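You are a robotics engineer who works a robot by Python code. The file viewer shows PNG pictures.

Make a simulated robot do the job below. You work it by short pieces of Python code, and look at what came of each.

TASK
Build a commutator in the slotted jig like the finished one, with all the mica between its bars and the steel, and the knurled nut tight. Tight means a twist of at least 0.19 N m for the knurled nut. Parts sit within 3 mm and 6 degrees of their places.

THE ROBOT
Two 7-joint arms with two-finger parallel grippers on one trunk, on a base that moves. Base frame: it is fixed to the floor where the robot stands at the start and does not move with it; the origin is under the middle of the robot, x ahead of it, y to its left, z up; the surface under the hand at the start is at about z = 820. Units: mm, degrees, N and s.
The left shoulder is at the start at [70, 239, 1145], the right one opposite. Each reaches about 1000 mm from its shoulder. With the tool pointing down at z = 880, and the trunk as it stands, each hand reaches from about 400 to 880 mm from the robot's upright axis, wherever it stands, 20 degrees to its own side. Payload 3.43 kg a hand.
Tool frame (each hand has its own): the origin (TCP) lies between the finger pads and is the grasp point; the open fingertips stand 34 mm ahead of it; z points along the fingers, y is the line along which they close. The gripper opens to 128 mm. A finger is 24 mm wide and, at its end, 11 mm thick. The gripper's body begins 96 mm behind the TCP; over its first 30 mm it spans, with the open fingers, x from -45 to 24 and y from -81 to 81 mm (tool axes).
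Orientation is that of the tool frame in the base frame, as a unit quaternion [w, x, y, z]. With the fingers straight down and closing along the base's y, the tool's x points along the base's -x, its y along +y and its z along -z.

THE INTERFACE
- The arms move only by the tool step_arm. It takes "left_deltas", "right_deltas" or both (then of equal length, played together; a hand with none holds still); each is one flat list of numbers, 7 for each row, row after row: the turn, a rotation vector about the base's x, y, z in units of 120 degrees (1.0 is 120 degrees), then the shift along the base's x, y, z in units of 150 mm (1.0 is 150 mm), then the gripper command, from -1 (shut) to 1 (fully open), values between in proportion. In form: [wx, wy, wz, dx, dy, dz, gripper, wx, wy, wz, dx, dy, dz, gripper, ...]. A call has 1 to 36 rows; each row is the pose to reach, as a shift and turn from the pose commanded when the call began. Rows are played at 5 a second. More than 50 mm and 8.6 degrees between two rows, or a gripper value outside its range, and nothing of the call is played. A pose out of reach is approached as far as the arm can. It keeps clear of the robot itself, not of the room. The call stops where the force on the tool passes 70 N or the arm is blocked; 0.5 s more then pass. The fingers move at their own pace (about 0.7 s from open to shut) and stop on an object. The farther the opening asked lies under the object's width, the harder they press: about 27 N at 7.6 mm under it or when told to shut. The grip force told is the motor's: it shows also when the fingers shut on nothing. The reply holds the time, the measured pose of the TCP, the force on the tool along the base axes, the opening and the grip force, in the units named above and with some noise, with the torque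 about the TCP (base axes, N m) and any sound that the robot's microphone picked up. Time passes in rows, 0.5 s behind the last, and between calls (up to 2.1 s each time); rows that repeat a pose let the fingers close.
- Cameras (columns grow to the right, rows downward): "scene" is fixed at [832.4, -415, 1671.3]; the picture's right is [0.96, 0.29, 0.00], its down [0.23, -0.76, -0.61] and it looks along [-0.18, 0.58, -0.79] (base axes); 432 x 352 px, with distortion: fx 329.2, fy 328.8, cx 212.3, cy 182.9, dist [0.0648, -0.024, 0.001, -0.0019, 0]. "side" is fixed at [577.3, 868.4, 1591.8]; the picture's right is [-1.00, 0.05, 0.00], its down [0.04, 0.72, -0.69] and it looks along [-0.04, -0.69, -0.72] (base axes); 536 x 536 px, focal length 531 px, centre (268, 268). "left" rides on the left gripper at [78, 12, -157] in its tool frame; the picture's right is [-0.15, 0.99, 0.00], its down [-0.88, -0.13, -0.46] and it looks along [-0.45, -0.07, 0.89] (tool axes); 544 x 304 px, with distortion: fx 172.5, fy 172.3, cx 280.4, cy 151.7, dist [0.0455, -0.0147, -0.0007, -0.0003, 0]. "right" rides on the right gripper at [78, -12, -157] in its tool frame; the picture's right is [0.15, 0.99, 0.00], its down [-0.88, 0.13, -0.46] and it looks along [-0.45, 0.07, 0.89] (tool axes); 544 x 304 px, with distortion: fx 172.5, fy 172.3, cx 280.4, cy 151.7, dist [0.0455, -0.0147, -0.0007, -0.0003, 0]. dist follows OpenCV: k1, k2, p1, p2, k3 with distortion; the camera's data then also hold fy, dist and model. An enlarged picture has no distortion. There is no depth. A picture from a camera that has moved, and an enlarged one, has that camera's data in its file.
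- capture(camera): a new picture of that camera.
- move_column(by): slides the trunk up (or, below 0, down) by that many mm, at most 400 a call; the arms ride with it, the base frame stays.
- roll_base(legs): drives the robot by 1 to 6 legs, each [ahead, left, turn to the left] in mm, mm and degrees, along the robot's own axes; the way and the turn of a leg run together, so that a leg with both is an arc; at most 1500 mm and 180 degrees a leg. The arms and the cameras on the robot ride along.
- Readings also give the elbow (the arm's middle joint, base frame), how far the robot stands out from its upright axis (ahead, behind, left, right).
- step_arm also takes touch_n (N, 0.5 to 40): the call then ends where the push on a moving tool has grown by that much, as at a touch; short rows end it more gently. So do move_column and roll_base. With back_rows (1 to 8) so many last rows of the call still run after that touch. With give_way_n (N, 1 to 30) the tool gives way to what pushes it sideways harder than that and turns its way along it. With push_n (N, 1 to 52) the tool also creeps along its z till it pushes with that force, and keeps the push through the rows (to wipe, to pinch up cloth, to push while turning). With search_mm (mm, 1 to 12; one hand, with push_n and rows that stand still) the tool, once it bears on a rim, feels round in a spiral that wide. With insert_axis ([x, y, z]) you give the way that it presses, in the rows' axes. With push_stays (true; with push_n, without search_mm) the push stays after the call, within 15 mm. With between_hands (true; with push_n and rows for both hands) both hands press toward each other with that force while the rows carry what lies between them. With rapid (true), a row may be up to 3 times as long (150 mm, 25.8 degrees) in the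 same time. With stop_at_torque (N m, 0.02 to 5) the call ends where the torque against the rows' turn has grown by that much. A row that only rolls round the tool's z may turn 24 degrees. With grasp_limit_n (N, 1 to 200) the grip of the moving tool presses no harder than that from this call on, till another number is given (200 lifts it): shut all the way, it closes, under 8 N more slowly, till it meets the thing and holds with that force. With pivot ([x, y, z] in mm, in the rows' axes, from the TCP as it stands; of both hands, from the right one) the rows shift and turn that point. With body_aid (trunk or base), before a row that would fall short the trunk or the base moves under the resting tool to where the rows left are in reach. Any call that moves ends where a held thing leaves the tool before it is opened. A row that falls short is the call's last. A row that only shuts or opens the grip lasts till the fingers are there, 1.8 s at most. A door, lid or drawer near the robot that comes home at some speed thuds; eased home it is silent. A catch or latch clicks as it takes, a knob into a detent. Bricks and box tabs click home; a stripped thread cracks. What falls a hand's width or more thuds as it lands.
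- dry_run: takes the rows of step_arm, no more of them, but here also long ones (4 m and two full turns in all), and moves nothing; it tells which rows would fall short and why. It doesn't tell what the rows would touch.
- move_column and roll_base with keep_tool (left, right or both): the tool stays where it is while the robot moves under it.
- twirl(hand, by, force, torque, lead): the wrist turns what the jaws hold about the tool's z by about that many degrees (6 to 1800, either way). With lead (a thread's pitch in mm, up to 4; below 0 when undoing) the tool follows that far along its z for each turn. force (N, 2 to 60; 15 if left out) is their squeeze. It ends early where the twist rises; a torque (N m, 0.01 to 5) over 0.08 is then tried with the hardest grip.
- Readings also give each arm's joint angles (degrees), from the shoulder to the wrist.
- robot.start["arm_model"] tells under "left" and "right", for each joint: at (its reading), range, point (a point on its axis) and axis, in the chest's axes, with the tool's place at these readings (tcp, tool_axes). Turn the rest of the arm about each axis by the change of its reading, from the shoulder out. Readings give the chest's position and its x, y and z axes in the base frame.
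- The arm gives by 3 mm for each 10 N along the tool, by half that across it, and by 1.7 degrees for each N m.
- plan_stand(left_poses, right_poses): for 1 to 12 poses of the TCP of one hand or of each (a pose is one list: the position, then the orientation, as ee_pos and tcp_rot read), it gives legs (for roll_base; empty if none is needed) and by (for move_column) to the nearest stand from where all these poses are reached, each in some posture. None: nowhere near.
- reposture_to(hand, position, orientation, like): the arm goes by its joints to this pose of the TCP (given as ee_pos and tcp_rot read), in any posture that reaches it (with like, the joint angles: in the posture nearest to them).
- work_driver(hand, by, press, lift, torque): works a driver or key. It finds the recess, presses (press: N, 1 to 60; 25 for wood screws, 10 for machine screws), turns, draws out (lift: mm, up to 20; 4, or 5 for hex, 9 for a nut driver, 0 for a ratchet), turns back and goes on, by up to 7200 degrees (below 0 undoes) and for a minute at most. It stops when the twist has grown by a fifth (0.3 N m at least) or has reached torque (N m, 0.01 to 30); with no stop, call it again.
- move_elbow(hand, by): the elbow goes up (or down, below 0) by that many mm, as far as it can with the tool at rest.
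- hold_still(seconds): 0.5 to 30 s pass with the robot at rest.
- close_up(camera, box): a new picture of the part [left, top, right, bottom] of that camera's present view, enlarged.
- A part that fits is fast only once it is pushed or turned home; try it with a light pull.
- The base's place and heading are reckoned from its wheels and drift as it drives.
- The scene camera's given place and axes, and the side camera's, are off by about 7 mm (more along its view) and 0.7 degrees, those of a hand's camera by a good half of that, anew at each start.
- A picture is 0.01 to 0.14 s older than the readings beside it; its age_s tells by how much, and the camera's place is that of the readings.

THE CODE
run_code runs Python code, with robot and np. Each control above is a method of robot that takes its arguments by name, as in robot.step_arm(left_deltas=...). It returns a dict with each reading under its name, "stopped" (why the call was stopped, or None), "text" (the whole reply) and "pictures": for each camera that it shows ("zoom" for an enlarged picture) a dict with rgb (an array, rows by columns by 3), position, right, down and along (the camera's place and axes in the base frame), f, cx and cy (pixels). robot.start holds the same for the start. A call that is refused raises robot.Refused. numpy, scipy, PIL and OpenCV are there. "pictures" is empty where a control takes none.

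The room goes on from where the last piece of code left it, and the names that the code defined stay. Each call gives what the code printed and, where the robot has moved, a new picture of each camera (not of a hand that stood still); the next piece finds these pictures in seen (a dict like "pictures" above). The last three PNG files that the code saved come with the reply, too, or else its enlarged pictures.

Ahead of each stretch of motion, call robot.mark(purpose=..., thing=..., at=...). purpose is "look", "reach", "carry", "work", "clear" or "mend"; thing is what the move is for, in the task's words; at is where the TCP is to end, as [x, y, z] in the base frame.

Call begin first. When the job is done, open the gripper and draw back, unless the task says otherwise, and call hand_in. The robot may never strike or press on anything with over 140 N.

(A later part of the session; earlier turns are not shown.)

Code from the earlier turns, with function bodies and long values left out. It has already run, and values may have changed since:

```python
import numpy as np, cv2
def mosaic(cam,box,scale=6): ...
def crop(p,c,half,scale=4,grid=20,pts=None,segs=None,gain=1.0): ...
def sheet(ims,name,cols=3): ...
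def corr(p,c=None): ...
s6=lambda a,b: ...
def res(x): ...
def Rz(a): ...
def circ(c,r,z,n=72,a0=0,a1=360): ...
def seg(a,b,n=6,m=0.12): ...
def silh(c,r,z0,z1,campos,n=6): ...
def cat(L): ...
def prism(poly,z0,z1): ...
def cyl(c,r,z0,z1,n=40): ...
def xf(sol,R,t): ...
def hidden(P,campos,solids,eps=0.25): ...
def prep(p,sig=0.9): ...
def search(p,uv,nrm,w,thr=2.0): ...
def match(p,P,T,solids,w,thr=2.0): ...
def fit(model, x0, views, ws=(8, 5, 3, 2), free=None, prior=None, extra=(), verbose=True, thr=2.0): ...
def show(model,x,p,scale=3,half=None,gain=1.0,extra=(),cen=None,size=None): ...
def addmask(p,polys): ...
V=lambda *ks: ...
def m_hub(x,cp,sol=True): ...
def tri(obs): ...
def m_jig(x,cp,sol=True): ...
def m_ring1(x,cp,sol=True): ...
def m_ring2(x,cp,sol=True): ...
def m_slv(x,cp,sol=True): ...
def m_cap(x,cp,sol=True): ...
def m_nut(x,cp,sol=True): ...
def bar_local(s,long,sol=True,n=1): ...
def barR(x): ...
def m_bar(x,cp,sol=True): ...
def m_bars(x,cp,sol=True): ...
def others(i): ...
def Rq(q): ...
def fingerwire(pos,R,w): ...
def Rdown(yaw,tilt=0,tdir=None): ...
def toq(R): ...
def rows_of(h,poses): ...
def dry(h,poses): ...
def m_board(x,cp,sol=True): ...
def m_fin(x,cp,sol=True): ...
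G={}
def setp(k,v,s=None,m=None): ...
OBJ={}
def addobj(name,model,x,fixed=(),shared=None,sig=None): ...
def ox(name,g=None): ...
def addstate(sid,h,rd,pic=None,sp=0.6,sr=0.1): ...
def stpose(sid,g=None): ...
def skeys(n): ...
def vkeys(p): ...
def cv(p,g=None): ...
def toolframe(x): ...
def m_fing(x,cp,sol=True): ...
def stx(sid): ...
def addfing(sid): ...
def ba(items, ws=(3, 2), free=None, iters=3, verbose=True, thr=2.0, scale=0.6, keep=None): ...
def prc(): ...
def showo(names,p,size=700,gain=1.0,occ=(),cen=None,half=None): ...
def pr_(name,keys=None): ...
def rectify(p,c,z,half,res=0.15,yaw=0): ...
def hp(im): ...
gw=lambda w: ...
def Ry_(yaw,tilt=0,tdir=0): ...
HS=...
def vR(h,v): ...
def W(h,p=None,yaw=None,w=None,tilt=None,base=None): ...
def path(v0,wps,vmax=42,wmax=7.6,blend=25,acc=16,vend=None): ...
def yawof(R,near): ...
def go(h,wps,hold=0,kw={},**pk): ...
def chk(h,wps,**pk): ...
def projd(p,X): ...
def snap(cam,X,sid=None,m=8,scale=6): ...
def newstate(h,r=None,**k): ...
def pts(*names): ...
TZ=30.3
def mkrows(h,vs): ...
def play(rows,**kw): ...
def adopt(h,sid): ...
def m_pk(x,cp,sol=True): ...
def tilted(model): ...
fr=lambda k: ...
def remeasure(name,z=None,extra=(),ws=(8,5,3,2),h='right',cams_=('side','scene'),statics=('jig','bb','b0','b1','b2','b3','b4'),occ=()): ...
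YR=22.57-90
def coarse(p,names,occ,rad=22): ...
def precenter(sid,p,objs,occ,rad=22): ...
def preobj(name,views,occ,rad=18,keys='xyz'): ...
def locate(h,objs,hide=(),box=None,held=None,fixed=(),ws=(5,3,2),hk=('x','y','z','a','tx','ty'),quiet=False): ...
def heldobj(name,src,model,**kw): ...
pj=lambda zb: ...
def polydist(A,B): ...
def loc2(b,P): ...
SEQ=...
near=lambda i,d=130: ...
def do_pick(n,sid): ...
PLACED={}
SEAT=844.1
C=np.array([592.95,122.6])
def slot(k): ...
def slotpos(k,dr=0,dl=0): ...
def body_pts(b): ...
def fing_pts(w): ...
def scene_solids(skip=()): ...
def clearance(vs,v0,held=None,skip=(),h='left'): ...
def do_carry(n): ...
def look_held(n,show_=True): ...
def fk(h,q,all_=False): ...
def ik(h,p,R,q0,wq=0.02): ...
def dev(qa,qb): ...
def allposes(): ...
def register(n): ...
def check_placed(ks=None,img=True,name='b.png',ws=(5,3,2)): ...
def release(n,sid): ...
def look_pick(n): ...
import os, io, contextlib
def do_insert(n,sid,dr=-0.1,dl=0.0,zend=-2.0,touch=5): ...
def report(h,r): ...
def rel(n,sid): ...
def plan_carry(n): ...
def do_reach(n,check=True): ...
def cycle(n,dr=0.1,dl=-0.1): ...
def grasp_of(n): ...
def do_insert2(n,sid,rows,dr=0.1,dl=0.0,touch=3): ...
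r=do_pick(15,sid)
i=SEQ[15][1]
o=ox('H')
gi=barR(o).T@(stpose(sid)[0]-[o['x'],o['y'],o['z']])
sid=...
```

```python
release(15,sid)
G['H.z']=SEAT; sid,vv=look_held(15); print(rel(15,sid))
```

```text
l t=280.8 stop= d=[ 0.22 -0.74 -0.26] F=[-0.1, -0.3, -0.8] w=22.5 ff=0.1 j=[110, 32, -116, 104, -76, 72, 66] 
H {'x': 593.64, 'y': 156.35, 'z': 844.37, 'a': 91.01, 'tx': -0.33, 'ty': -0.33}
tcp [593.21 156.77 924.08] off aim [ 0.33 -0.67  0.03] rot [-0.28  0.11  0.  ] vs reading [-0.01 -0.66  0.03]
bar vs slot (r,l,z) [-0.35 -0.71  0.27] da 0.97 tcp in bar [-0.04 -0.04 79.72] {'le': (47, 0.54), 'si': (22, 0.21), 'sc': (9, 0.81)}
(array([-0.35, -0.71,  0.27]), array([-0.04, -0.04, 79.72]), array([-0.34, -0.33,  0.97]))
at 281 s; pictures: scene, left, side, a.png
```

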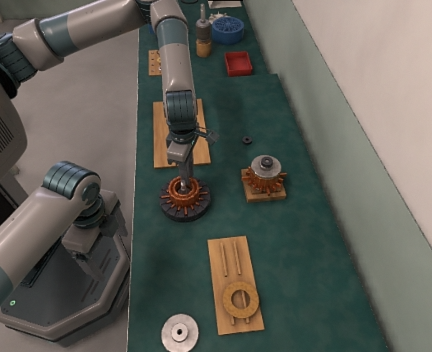

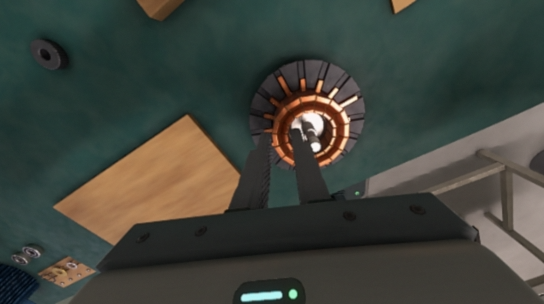

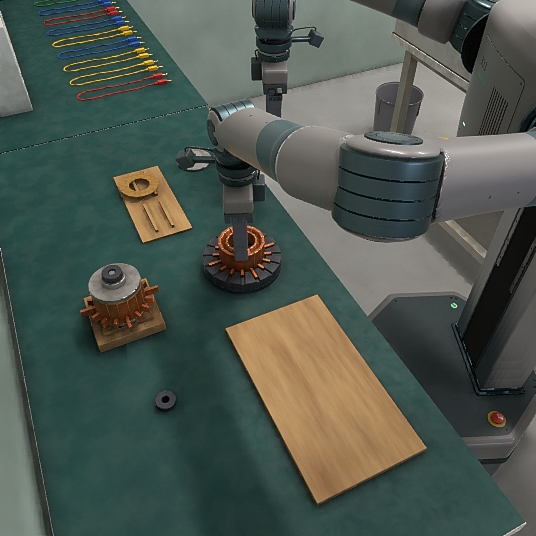

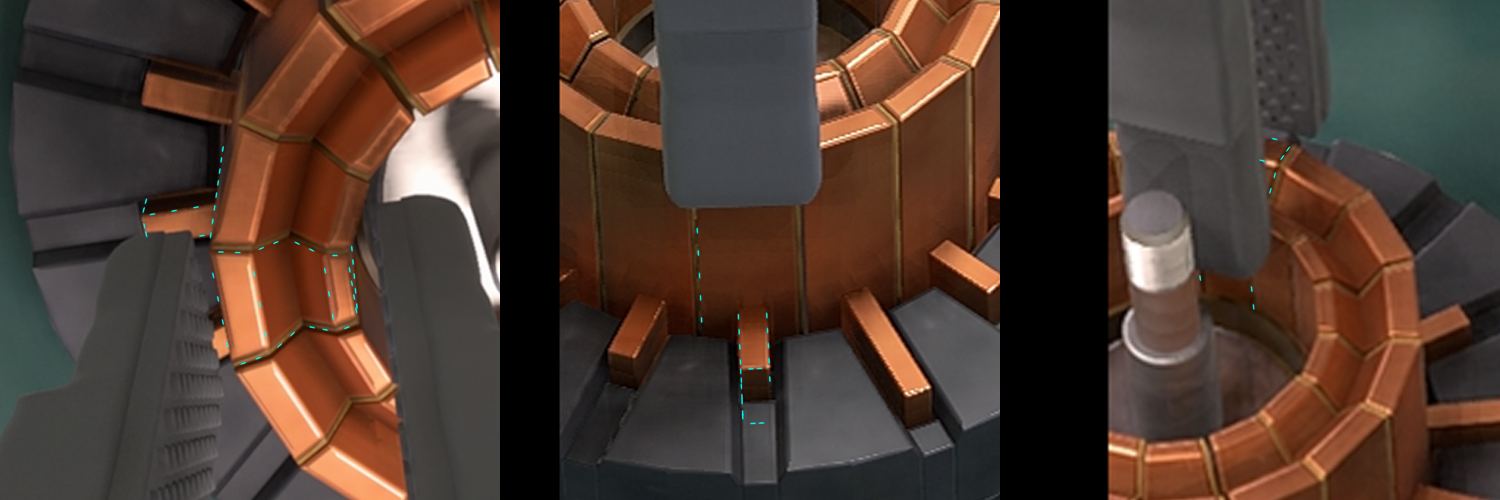

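```python
for a in('x','y','z','a'): G[f'p3.{a}']=G[f'H.{a}']
v=HS['left']['v'].copy(); r2=ox('ring2')
wl=[W('left',[v[0],v[1],975]),W('left',[520,330,985],yaw=160,w=50)]
wr=[W('right',[r2['x']-30,r2['y'],950],yaw=YR+5,w=104),W('right',[r2['x'],r2['y'],905],yaw=YR,w=104)]
if chk('left',wl,blend=16) and chk('right',wr):
    robot.mark(purpose='reach',thing='upper mica ring',at=[r2['x'],r2['y'],870])
    vl=path(HS['left']['v'],wl,blend=16); vr=path(HS['right']['v'],wr); print(clearance(vl[2:],vl[1]))
    r=play({'left':vl,'right':vr+[vr[-1]]})
    vf=check_placed(ws=(4,2))
    sid,vv,ms=locate('right',['ring2','mb','slv'][:2]+['cap'],box=['ring2','mb','cap'])
    sheet([showo(['ring2','mb','cap','F'+sid],vv[0],800,1.2)],'a.png',1)
```

```text
9 rows: every row is in reach
13 rows: every row is in reach
[(11.5, 'hubH', 0), (36.3, 'p15', 0), (36.3, 'p5', 0), (36.3, 'p8', 0)]
l t=284.6 stop= d=[ 1.5  0.2 -1.3] F=[0.0, 0.1, 0.6] w=49.8 ff=0.0 j=[119, 58, -115, 117, -77, 83, 35] 
r t=284.6 stop= d=[-2.63 -1.04 -1.8 ] F=[0.6, 0.6, -1.0] w=104.3 ff=0.1 j=[91, 5, -94, 30, -87, 88, -88] 
slot 4 (r,l,z) [-0.32 -0.19  0.24] top [-0.15 -0.08] da 0.1 [(59, 0.21), (27, 0.43)]
slot 5 (r,l,z) [-0.38 -0.03  0.23] top [-0.16  0.24] da 0.2 [(45, 0.35), (30, 0.26)]
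slot 6 (r,l,z) [ 0.37 -0.5   0.19] top [ 0.3  -0.63] da -0.4 [(32, 0.4), (36, 0.25)]
slot 7 (r,l,z) [ 0.11 -0.08  0.43] top [-0.11 -0.2 ] da 0.4 [(26, 0.31), (44, 0.38)]
slot 8 (r,l,z) [ 0.17 -0.18  0.32] top [-0.05  0.07] da 0.0 [(38, 0.61), (52, 0.29)]
slot 9 (r,l,z) [-0.36 -0.76  0.25] top [-0.13 -0.38] da 0.8 [(37, 0.32), (59, 0.3)]
slot 10 (r,l,z) [-0.54 -0.6   0.36] top [-0.71  0.37] da 0.4 [(30, 0.21), (58, 0.43)]
slot 11 (r,l,z) [-0.44  0.26  0.37] top [-0.45  0.09] da 0.1 [(14, 0.2), (59, 0.39)]
slot 12 (r,l,z) [ 0.42 -0.42  0.2 ] top [ 0.3  -0.03] da 0.8 [(30, 0.36), (68, 0.43)]
slot 13 (r,l,z) [0.02 0.29 0.29] top [-0.02  0.34] da 0.6 [(38, 0.28), (66, 0.4)]
slot 14 (r,l,z) [0.04 0.15 0.11] top [-0.23 -0.23] da -0.3 [(41, 0.33), (59, 0.46)]
slot 15 (r,l,z) [ 0.52 -0.15  0.28] top [ 0.35 -0.6 ] da -0.2 [(50, 0.3), (56, 0.34)]
slot 0 (r,l,z) [ 0.24 -0.29  0.15] top [ 0.1  -0.43] da 0.4 [(57, 0.28), (52, 0.19)]
slot 1 (r,l,z) [0.71 0.14 0.28] top [ 0.37 -0.03] da -0.2 [(56, 0.29), (47, 0.23)]
slot 2 (r,l,z) [ 0.17 -0.23  0.17] top [-0.08 -0.5 ] da 0.2 [(56, 0.36), (37, 0.28)]
slot 3 (r,l,z) [-0.22 -0.47  0.08] top [-0.29 -0.62] da 0.2 [(63, 0.46), (36, 0.49)]
tcp [ 822.41 -131.1   902.98] off aim [-4.12 -1.35 -2.02] rot [ 0.15 -0.14  0.31] vs reading [-1.24 -0.1   0.47]
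{'ri:ring2': (178, 0.27), 'ri:mb': (41, 0.1), 'ri:cap': (139, 0.29)}
at 285 s; pictures: scene, right, left, side, b.png, a.png
```

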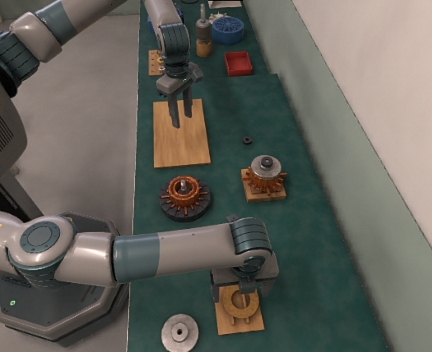

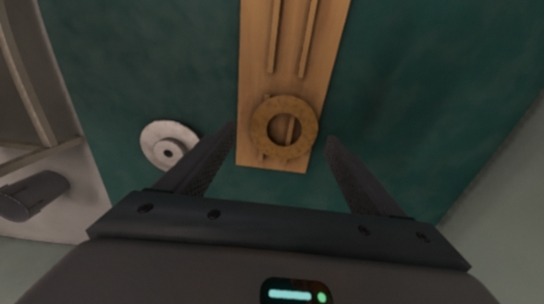

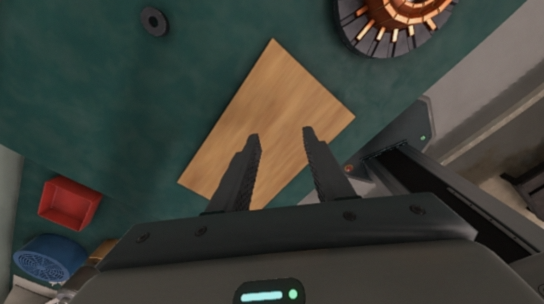

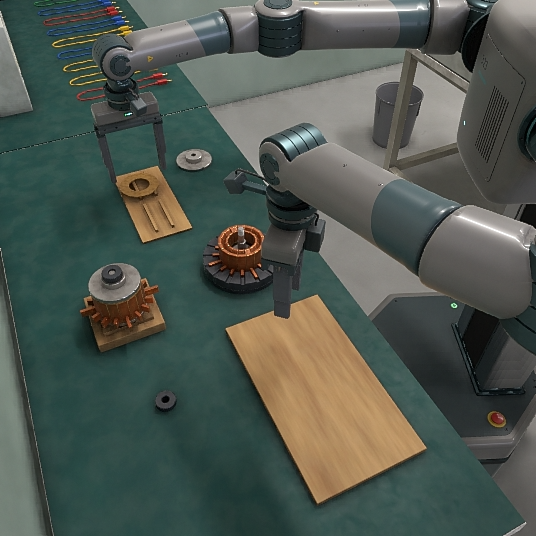

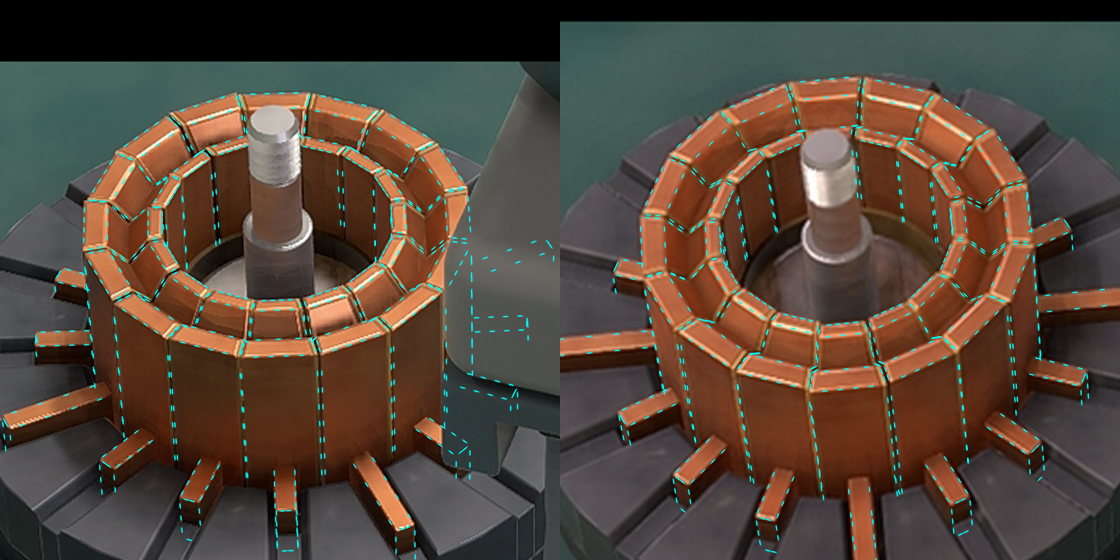

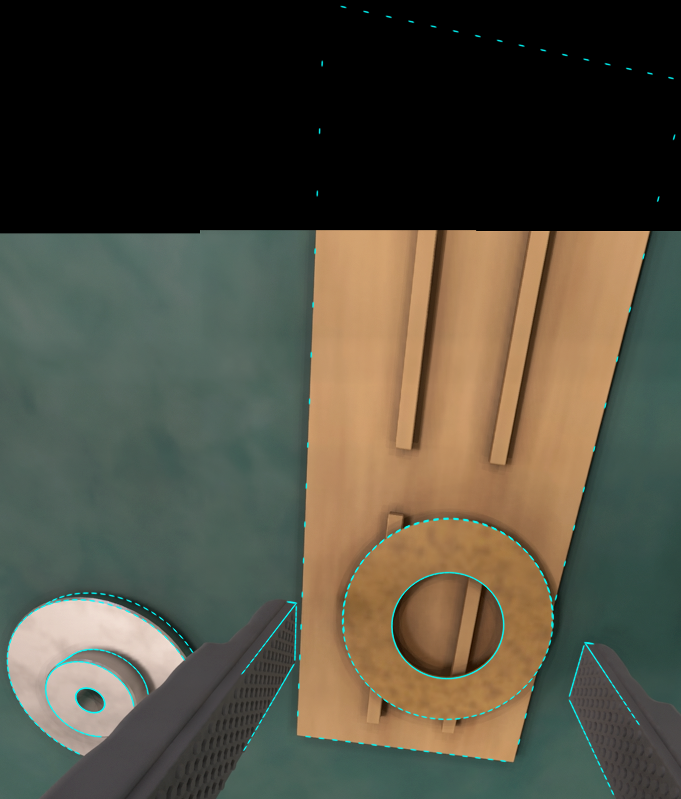

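```python
adopt('right',sid); HS['right']['E']*=0
zg=r2['z']-4.9+TZ
robot.mark(purpose='reach',thing='upper mica ring',at=[r2['x'],r2['y'],zg])
vs=path(HS['right']['v'],[W('right',[r2['x'],r2['y'],888]),W('right',[r2['x'],r2['y'],zg],w=100)],vmax=18,acc=9)
vs+=[vs[-1],W('right',w=70,base=vs[-1])]
r=play({'right':vs},grasp_limit_n=12); assert 87<r['right_width']<90
PL=[f'p{q}' for q in PLACED]
heldobj('r2H','ring2',tilted(m_ring2)); sid,vv,ms=locate('right',['mb','cap'],held='r2H',fixed=['side'],quiet=True)
o=ox('r2H'); t,R=stpose(sid); gi=t-[o['x'],o['y'],o['z']]; print('tcp over ring',gi); assert gi[2]<27 and np.abs(gi[:2]).max()<3
HS['right']['v'][:3]=t; v=HS['right']['v'].copy(); xy=C+gi[:2]
wp=[W('right',v[:3]+[0,0,60]),W('right',[v[0]-70,v[1]+70,985]),W('right',[*xy,985]),W('right',[*xy,906+gi[2]])]
if chk('right',wp,vmax=38,blend=[30,40,18]):
    robot.mark(purpose='carry',thing='upper mica ring',at=[*xy,896.3+gi[2]])
    r=go('right',wp,vmax=38,blend=[30,40,18],hold=1)
    heldobj('r2H','ring2',tilted(m_ring2),x=C[0],y=C[1],z=906)
    sid,vv,ms=locate('right',['jig','hubH']+PL,held='r2H',fixed=['side','scene'],quiet=True)
    sheet([showo(['r2H','hubH','F'+sid],v,560,1.1,occ=['jig']+PL) for v in vv],'a.png',3)
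```

```text
seen [ 822.41 -131.1   902.98] off aim [-4.12 -1.35 -2.02] rot [ 0.15 -0.14  0.31] vs reading [-1.24 -0.1   0.47]
r t=288.5 stop= d=[1.17 1.36 0.8 ] F=[-0.6, 0.3, 0.9] w=88.2 ff=10.7 j=[88, 3, -94, 25, -87, 86, -91] 
r2H {'x': 826.95, 'y': -128.15, 'z': 843.89, 'tx': 0.01, 'ty': -0.1}
tcp [ 826.99 -128.77  868.93] off aim [0.45 0.99 0.42] rot [ 0.08 -0.21  0.17] vs reading [-1.59  0.34  0.44]
tcp over ring [ 0.04 -0.62 25.04]
15 rows: every row is in reach
r t=292.7 stop= d=[ 2.11 -1.88 -0.84] F=[-0.9, -0.7, -0.2] w=88.2 ff=10.3 j=[96, 0, -94, 80, -84, 87, -33] 
r2H {'x': 593.95, 'y': 121.4, 'z': 905.58, 'tx': -0.04, 'ty': -0.09}
tcp [594.13 120.79 930.61] off aim [ 1.14 -1.19 -0.43] rot [ 0.01 -0.04  0.08] vs reading [-0.93  0.1   0.71]
at 293 s; pictures: scene, right, side, a.png
```

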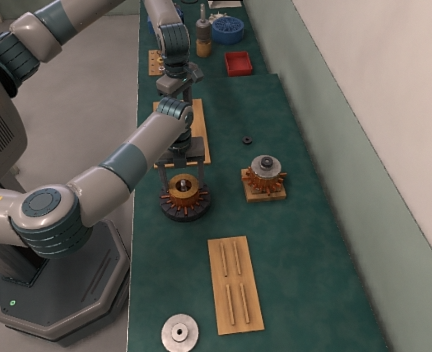

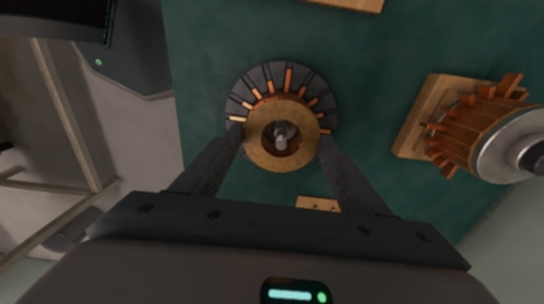

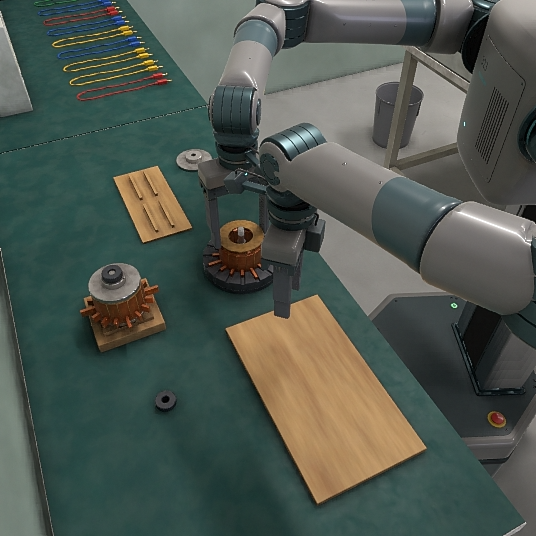

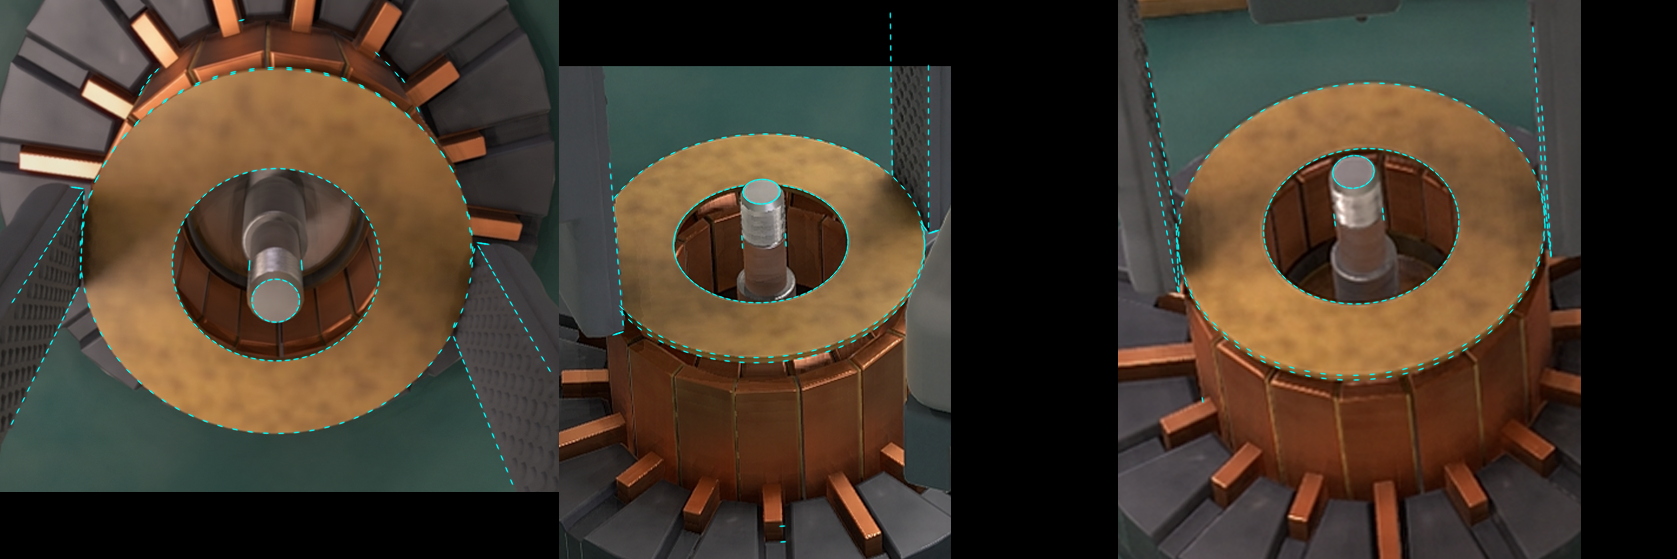

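```python
t,R=stpose(sid); o=ox('r2H'); HS['right']['v'][:3]=t; xy=t[:2]+C-[o['x'],o['y']]; dz=t[2]-o['z']
vs=[W('right',[*xy,z+dz]) for z in(904.5,903,901.5,900.2,899,897.8,896.6,895.5)]
r=play({'right':vs},touch_n=2.5)
G['r2H.z']=max(896.2,r['right_ee_pos'][2]+0.6-dz); G['r2H.x'],G['r2H.y']=C
sid,vv,ms=locate('right',['jig','hubH']+PL,held='r2H',fixed=['side','scene'],quiet=True)
sheet([showo(['r2H','hubH','F'+sid],v,560,1.1,occ=['jig']+PL) for v in vv],'a.png',3)
```

```text
r t=294.9 stop=stopped in row 8 (right hand): the force on the tool changed by as much as was asked; the  d=[1.27 1.11 3.37] F=[-0.6, 0.9, 0.5] w=88.2 ff=10.6 j=[95, 0, -94, 80, -84, 86, -33] 
r2H {'x': 593.13, 'y': 122.95, 'z': 898.46, 'tx': -0.01, 'ty': -0.15}
tcp [593.23 122.3  923.5 ] off aim [-1.17 -0.8  -0.4 ] rot [ 0.05 -0.13  0.11] vs reading [-0.78 -0.95 -0.17]
at 295 s; pictures: scene, right, side, a.png
```

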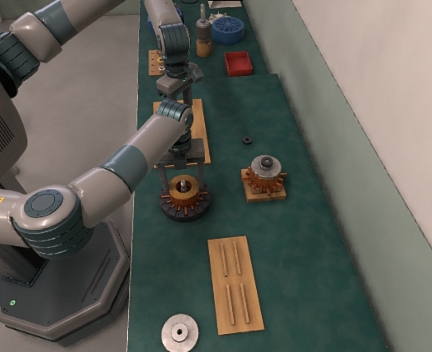

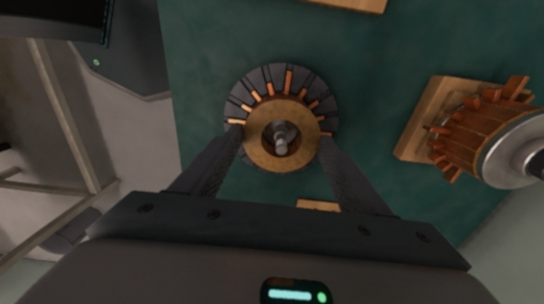

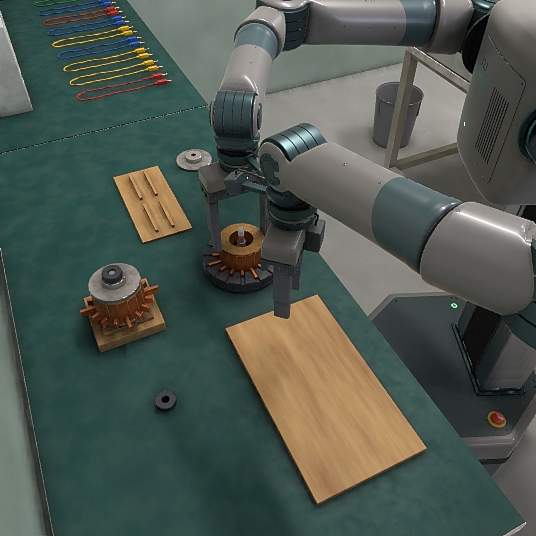

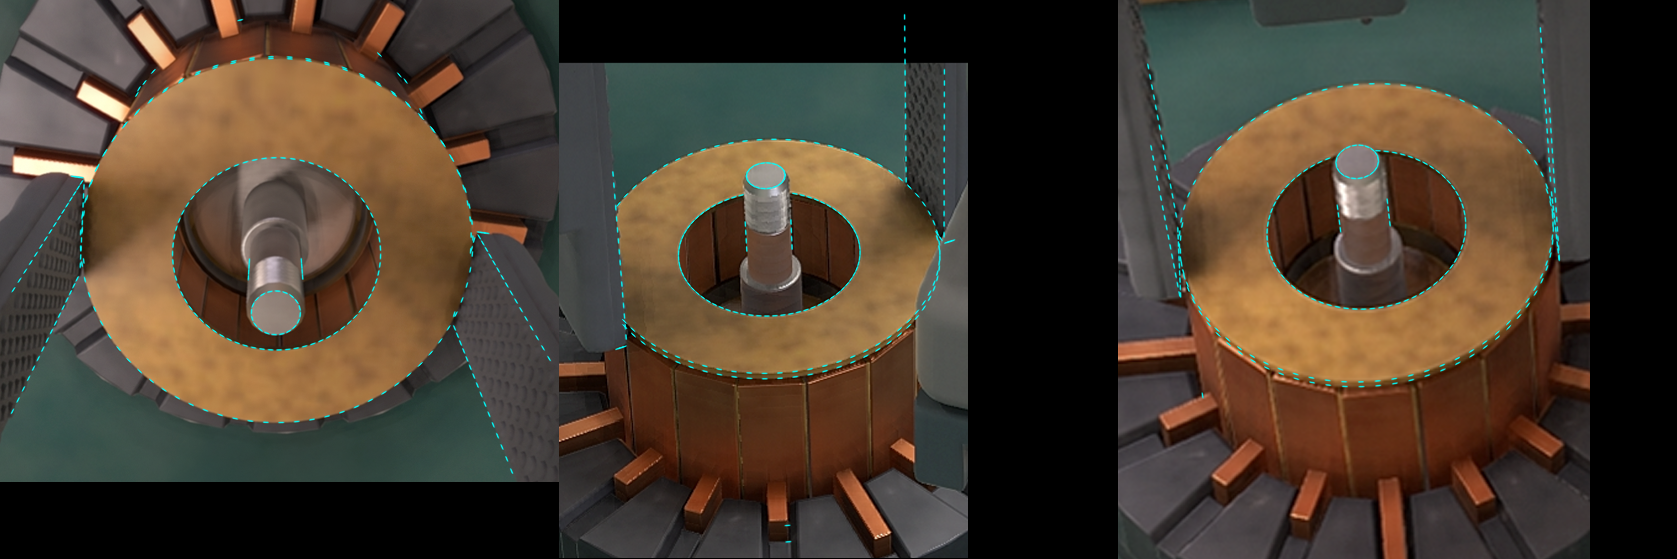

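```python
t,R=stpose(sid); HS['right']['v'][:3]=t; v=HS['right']['v'].copy(); cp=ox('cap')
robot.mark(purpose='clear',thing='upper mica ring',at=[v[0],v[1],975])
r=play({'right':[W('right',w=100)]})
wp=[W('right',[v[0],v[1],982],w=102),W('right',[v[0]+25,v[1]-80,980],w=100),W('right',[cp['x'],cp['y'],925],w=56),W('right',[cp['x'],cp['y'],893],w=56)]
if chk('right',wp,blend=[14,30,18]):
    robot.mark(purpose='reach',thing='steel cap',at=[cp['x'],cp['y'],864.6])
    r=go('right',wp,blend=[14,30,18],hold=1)
    heldobj('r2H','ring2',tilted(m_ring2),x=C[0],y=C[1],z=896.2)
    vf=[snap(c,pts('jig','hubH')) for c in('side','scene')]
    ba([(p,['r2H','hubH'],PL+['jig']) for p in vf],ws=(4,2),free=lambda k:k.startswith(('r2H.',))); pr_('r2H',['x','y','z','tx','ty'])
    sid,vv,ms=locate('right',['cap','mb'],box=['cap'])
    sheet([showo(['r2H','hubH'],p,560,1.1,occ=['jig']+PL) for p in vf]+[showo(['cap','F'+sid],vv[0],560,1.1)],'a.png',3)
```

```text
r t=295.6 stop= d=[ 0.07  1.   -1.1 ] F=[-0.5, 0.6, -0.4] w=100.2 ff=0.0 j=[95, 0, -94, 80, -84, 86, -33] 
15 rows: every row is in reach
r t=299.0 stop= d=[ 0.72 -0.22  0.7 ] F=[-1.0, 0.0, -0.3] w=58.4 ff=0.0 j=[92, 35, -95, 80, -88, 86, -68] 
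med 0.12 n 405
r2H {'x': 592.76, 'y': 122.77, 'z': 895.99, 'tx': -0.08, 'ty': -0.03}
tcp [ 705.62 -241.35  893.31] off aim [-1.16  0.03  0.31] rot [0.01 0.06 0.46] vs reading [-1.75  0.2   0.69]
{'ri:cap': (181, 0.28)}
at 299 s; pictures: scene, right, side, a.png
```

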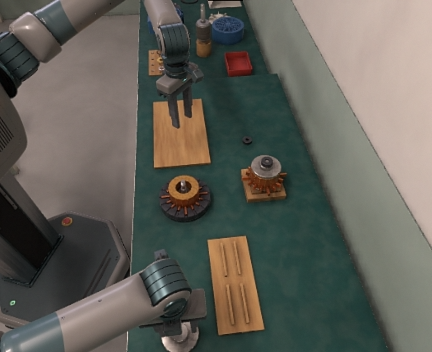

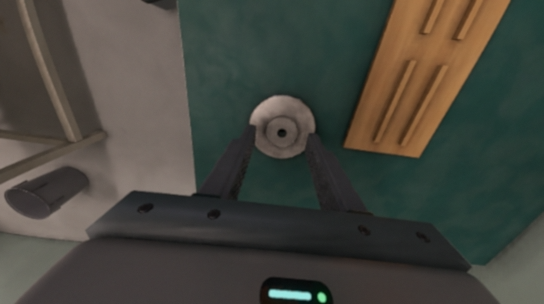

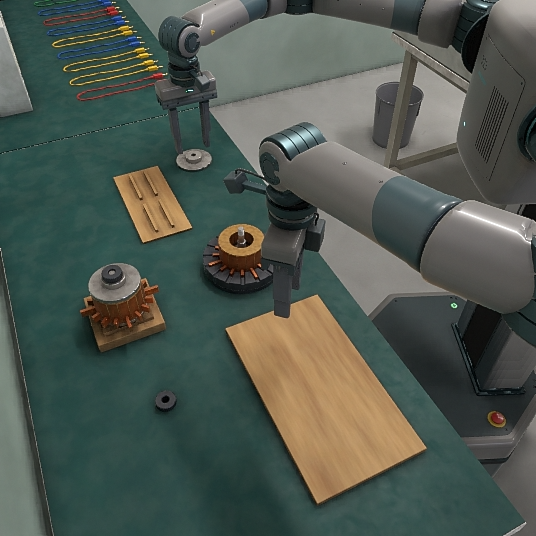

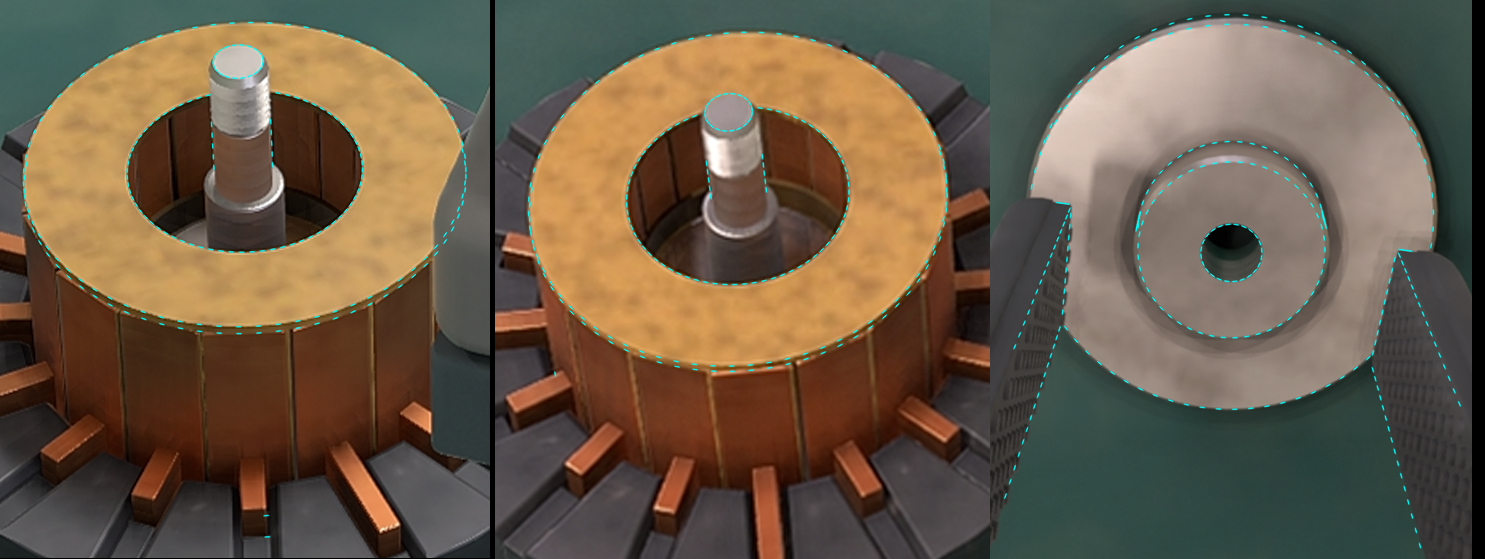

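```python
adopt('right',sid); HS['right']['E']*=0
zg=cp['z']+2.2+TZ
robot.mark(purpose='reach',thing='steel cap',at=[cp['x'],cp['y'],zg])
vs=path(HS['right']['v'],[W('right',[cp['x'],cp['y'],882]),W('right',[cp['x'],cp['y'],zg],w=52)],vmax=16,acc=8,blend=6)
vs+=[vs[-1],W('right',w=10,base=vs[-1])]
r=play({'right':vs},grasp_limit_n=200); assert 37<r['right_width']<41.5
v=HS['right']['v'].copy(); dz=zg-cp['z']
wp=[W('right',v[:3]+[0,0,70]),W('right',[v[0]-40,v[1]+130,960+dz]),W('right',[*C,960+dz]),W('right',[*C,939.5+dz])]
if chk('right',wp,vmax=38,blend=[30,40,14]):
    robot.mark(purpose='carry',thing='steel cap',at=[*C,904.2+dz])
    r=go('right',wp,vmax=38,blend=[30,40,14],hold=1)
    heldobj('cH','cap',tilted(m_cap),x=C[0],y=C[1],z=939.5)
    sid,vv,ms=locate('right',['jig','r2H','fin']+PL,held='cH',hide=['hubH'],fixed=['side','scene'],box=['jig','fin'],quiet=True)
    print({k:v for k,v in ba.info.items() if k[1] in('cH','jig','fin')})
    sheet([showo(['cH','hubH','r2H','F'+sid],v,560,1.1,occ=['jig']+PL) for v in vv],'a.png',3)
```

```text
seen [ 705.62 -241.35  893.31] off aim [-1.16  0.03  0.31] rot [0.01 0.06 0.46] vs reading [-1.75  0.2   0.69]
r t=301.2 stop= d=[ 0.62 -0.02 -0.75] F=[-0.8, -1.0, -0.2] w=39.4 ff=27.0 j=[89, 34, -96, 79, -90, 84, -68] 
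16 rows: every row is in reach
r t=305.2 stop= d=[ 1.35 -0.3  -0.3 ] F=[-0.3, 0.3, -5.2] w=39.4 ff=27.2 j=[98, 0, -92, 79, -82, 89, -34] 
cH {'x': 593.9, 'y': 122.68, 'z': 938.98, 'tx': -0.14, 'ty': 0.22}
tcp [593.56 123.3  970.94] off aim [ 0.61  0.7  -1.06] rot [-0.17 -0.18  0.31] vs reading [-1.    0.2   0.38]
{('right', 'cH'): (177, 0.63), ('side', 'cH'): (176, 0.34), ('scene', 'cH'): (196, 0.28), ('right', 'jig'): (143, 0.93), ('right', 'fin'): (571, 0.73)}
at 305 s; pictures: scene, right, side, a.png
```

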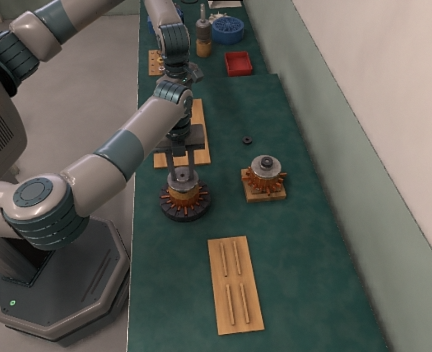

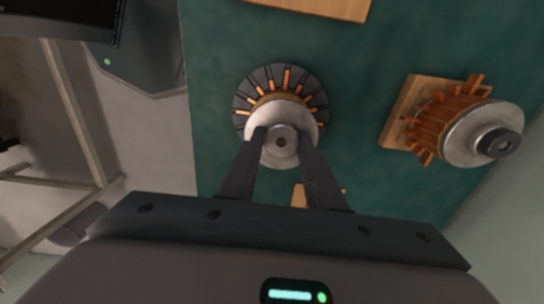

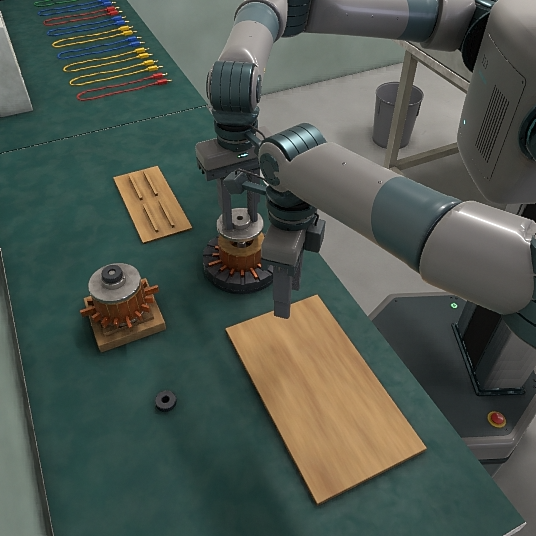

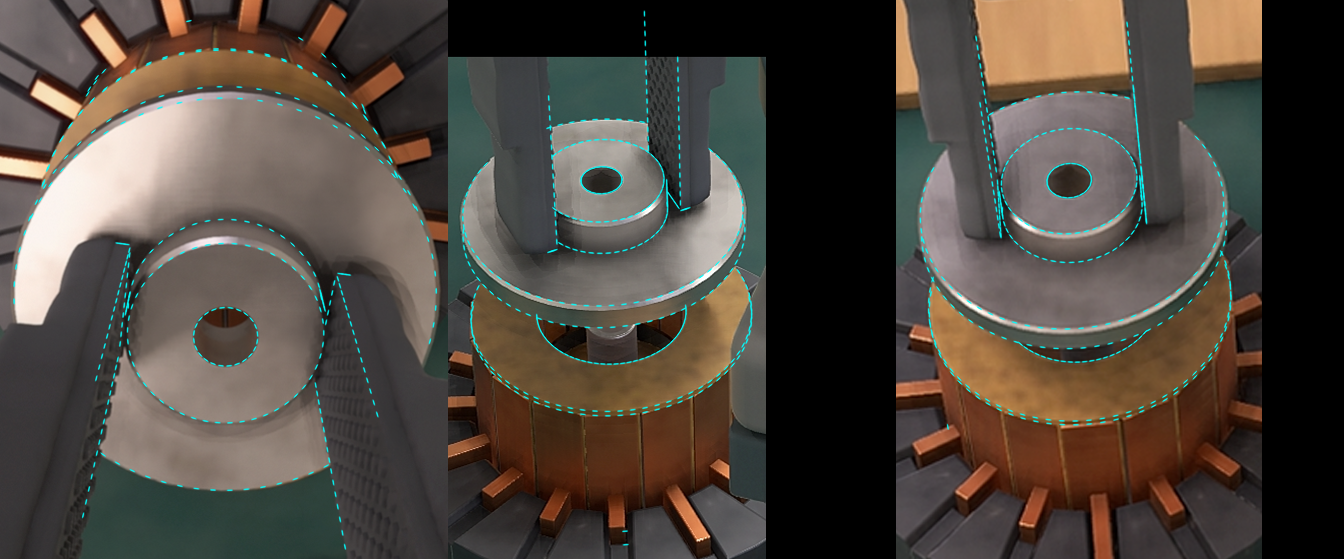

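```python
t,R=stpose(sid); o=ox('cH'); HS['right']['v'][:3]=t; STUD=np.array([593.05,122.5]); xy=t[:2]+STUD-[o['x'],o['y']]; dz=t[2]-o['z']
vs=[W('right',[*xy,z+dz]) for z in(937.5,935.5,933.5,932,930,927,923,919,915,911,908,906,904.5,903,901.5)]
r=play({'right':vs},touch_n=7)
G['cH.z']=max(904,r['right_ee_pos'][2]+0.5-dz); G['cH.x'],G['cH.y']=STUD
sid,vv,ms=locate('right',['jig','r2H','fin']+PL,held='cH',hide=['hubH'],fixed=['side','scene'],box=['jig','fin'],quiet=True)
sheet([showo(['cH','hubH','r2H','F'+sid],v,560,1.1,occ=['jig']+PL) for v in vv],'a.png',3)
```

```text
r t=308.6 stop= d=[-0.11 -0.33  2.64] F=[-2.8, 1.1, -1.6] w=39.4 ff=26.8 j=[96, 0, -94, 80, -84, 87, -33] 
cH {'x': 593.46, 'y': 121.8, 'z': 903.72, 'tx': -0.02, 'ty': 0.02}
tcp [593.05 122.45 935.67] off aim [ 0.34 -0.68  2.21] rot [-0.06 -0.23  0.29] vs reading [-0.87 -0.4   0.66]
at 309 s; pictures: scene, right, side, a.png
```

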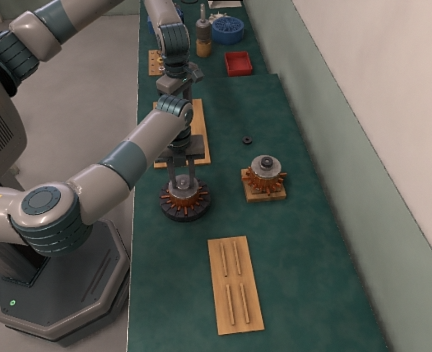

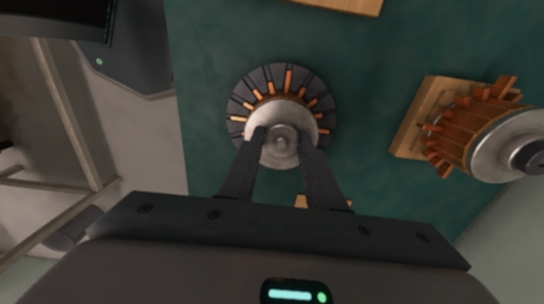

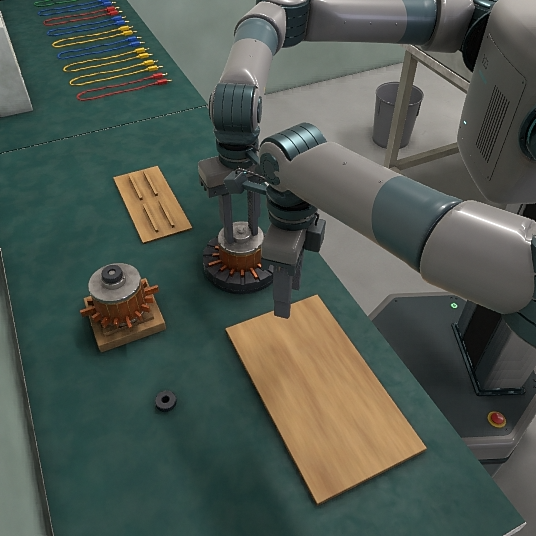

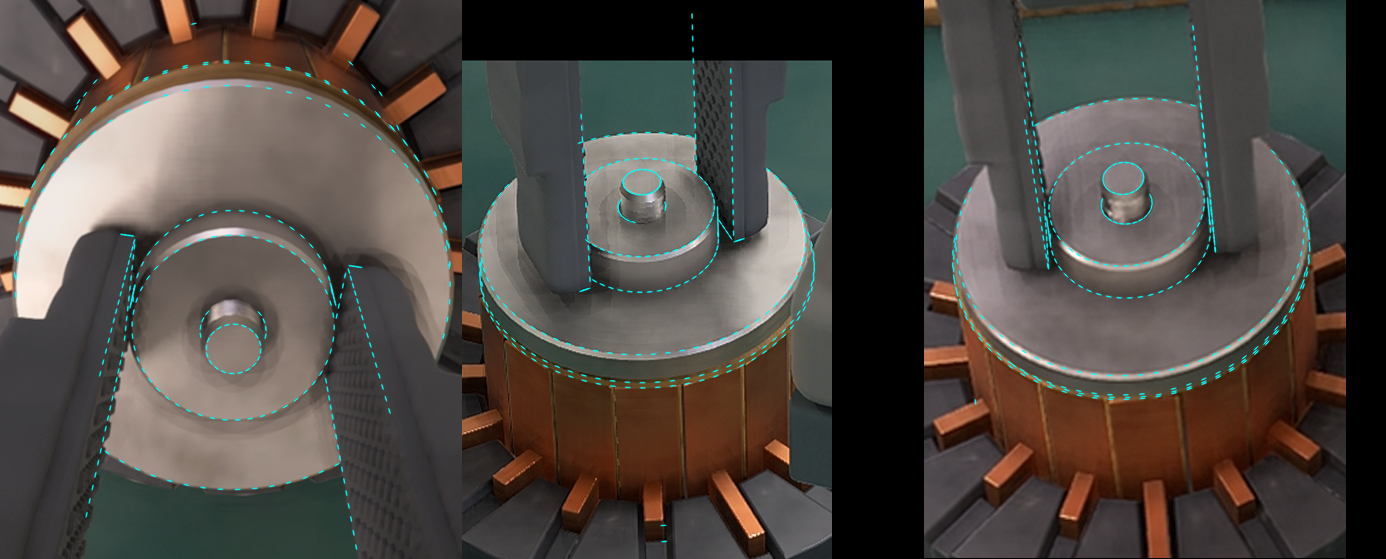

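```python
v=HS['right']['v'].copy(); nt=ox('nut')
robot.mark(purpose='clear',thing='steel cap',at=[520,-150,1020])
r=play({'right':[W('right',w=54)]})
wr=[W('right',[v[0],v[1],995],w=56),W('right',[520,-150,1020],yaw=-40,w=128)]
wl=[W('left',[nt['x']-20,nt['y']-10,935],yaw=170,w=48),W('left',[nt['x'],nt['y'],884],yaw=172,w=48)]
if chk('right',wr,blend=16) and chk('left',wl):
    robot.mark(purpose='reach',thing='knurled nut',at=[nt['x'],nt['y'],857])
    vl=path(HS['left']['v'],wl); r=play({'left':vl+[vl[-1]],'right':path(HS['right']['v'],wr,blend=16)})
    def m_nut2(x,cp,sol=True):
        c=(x['x'],x['y']); z=x['z']
        L=[circ(c,x['r']-0.7,z-0.3,48),circ(c,x['r']-0.3,z-x['h']+0.5,48),circ(c,x['rh'],z,24),circ(c,x['rh']-1.0,z-1.0,24)]+silh(c,x['r'],z-x['h'],z,cp)
        return (*cat(L),[cyl(c,x['r'],z-x['h'],z-1.2)] if sol else [])
    OBJ['nut']['model']=m_nut2; G.update({'nut.z':836.2,'nut.h':12.,'nut.rh':7.1,'nut.r':17.0})
    sid,vv,ms=locate('left',['nut','fin','bb'],box=['nut','fin'])
    vf=[snap(c,pts('nut')) for c in('side','scene')]
    ba([(p,['nut'],['F'+sid]) for p in [vv[0]]+vf],ws=(3,2),keep=ms,free=lambda k:k.startswith(('nut.',sid+'.'))); pr_('nut'); print(stpose(sid)[0])
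    sheet([showo(['nut'],p,450,1.4,occ=['F'+sid]) for p in [vv[0]]+vf],'a.png',3)
```

```text
r t=309.5 stop= d=[ 1.19 -2.13  2.74] F=[0.3, -0.4, 0.8] w=54.0 ff=0.0 j=[96, 0, -94, 80, -84, 87, -33] 
12 rows: every row is in reach
10 rows: every row is in reach
l t=312.4 stop= d=[ 0.96  0.14 -1.2 ] F=[0.2, 1.1, -0.4] w=47.8 ff=0.1 j=[101, 43, -116, 68, -76, 76, 12] 
r t=312.4 stop= d=[ 2.4 -0.2  1.1] F=[-0.5, 0.7, 0.4] w=125.8 ff=0.1 j=[101, 38, -86, 116, -77, 95, -61] 
tcp [722.69 425.8  883.9 ] off aim [ 0.75 -0.95 -0.1 ] rot [-0.14 -0.25 -0.13] vs reading [-0.78 -1.53  0.79]
{'le:nut': (101, 0.84), 'le:fin': (142, 0.74), 'le:bb': (6, 0.39)}
med 0.666 n 454
nut {'x': 721.94, 'y': 426.56, 'z': 835.6, 'r': 17.03, 'h': 11.31, 'rh': 7.18}
[722.83 425.6  883.58]
at 312 s; pictures: scene, right, left, side, a.png
```

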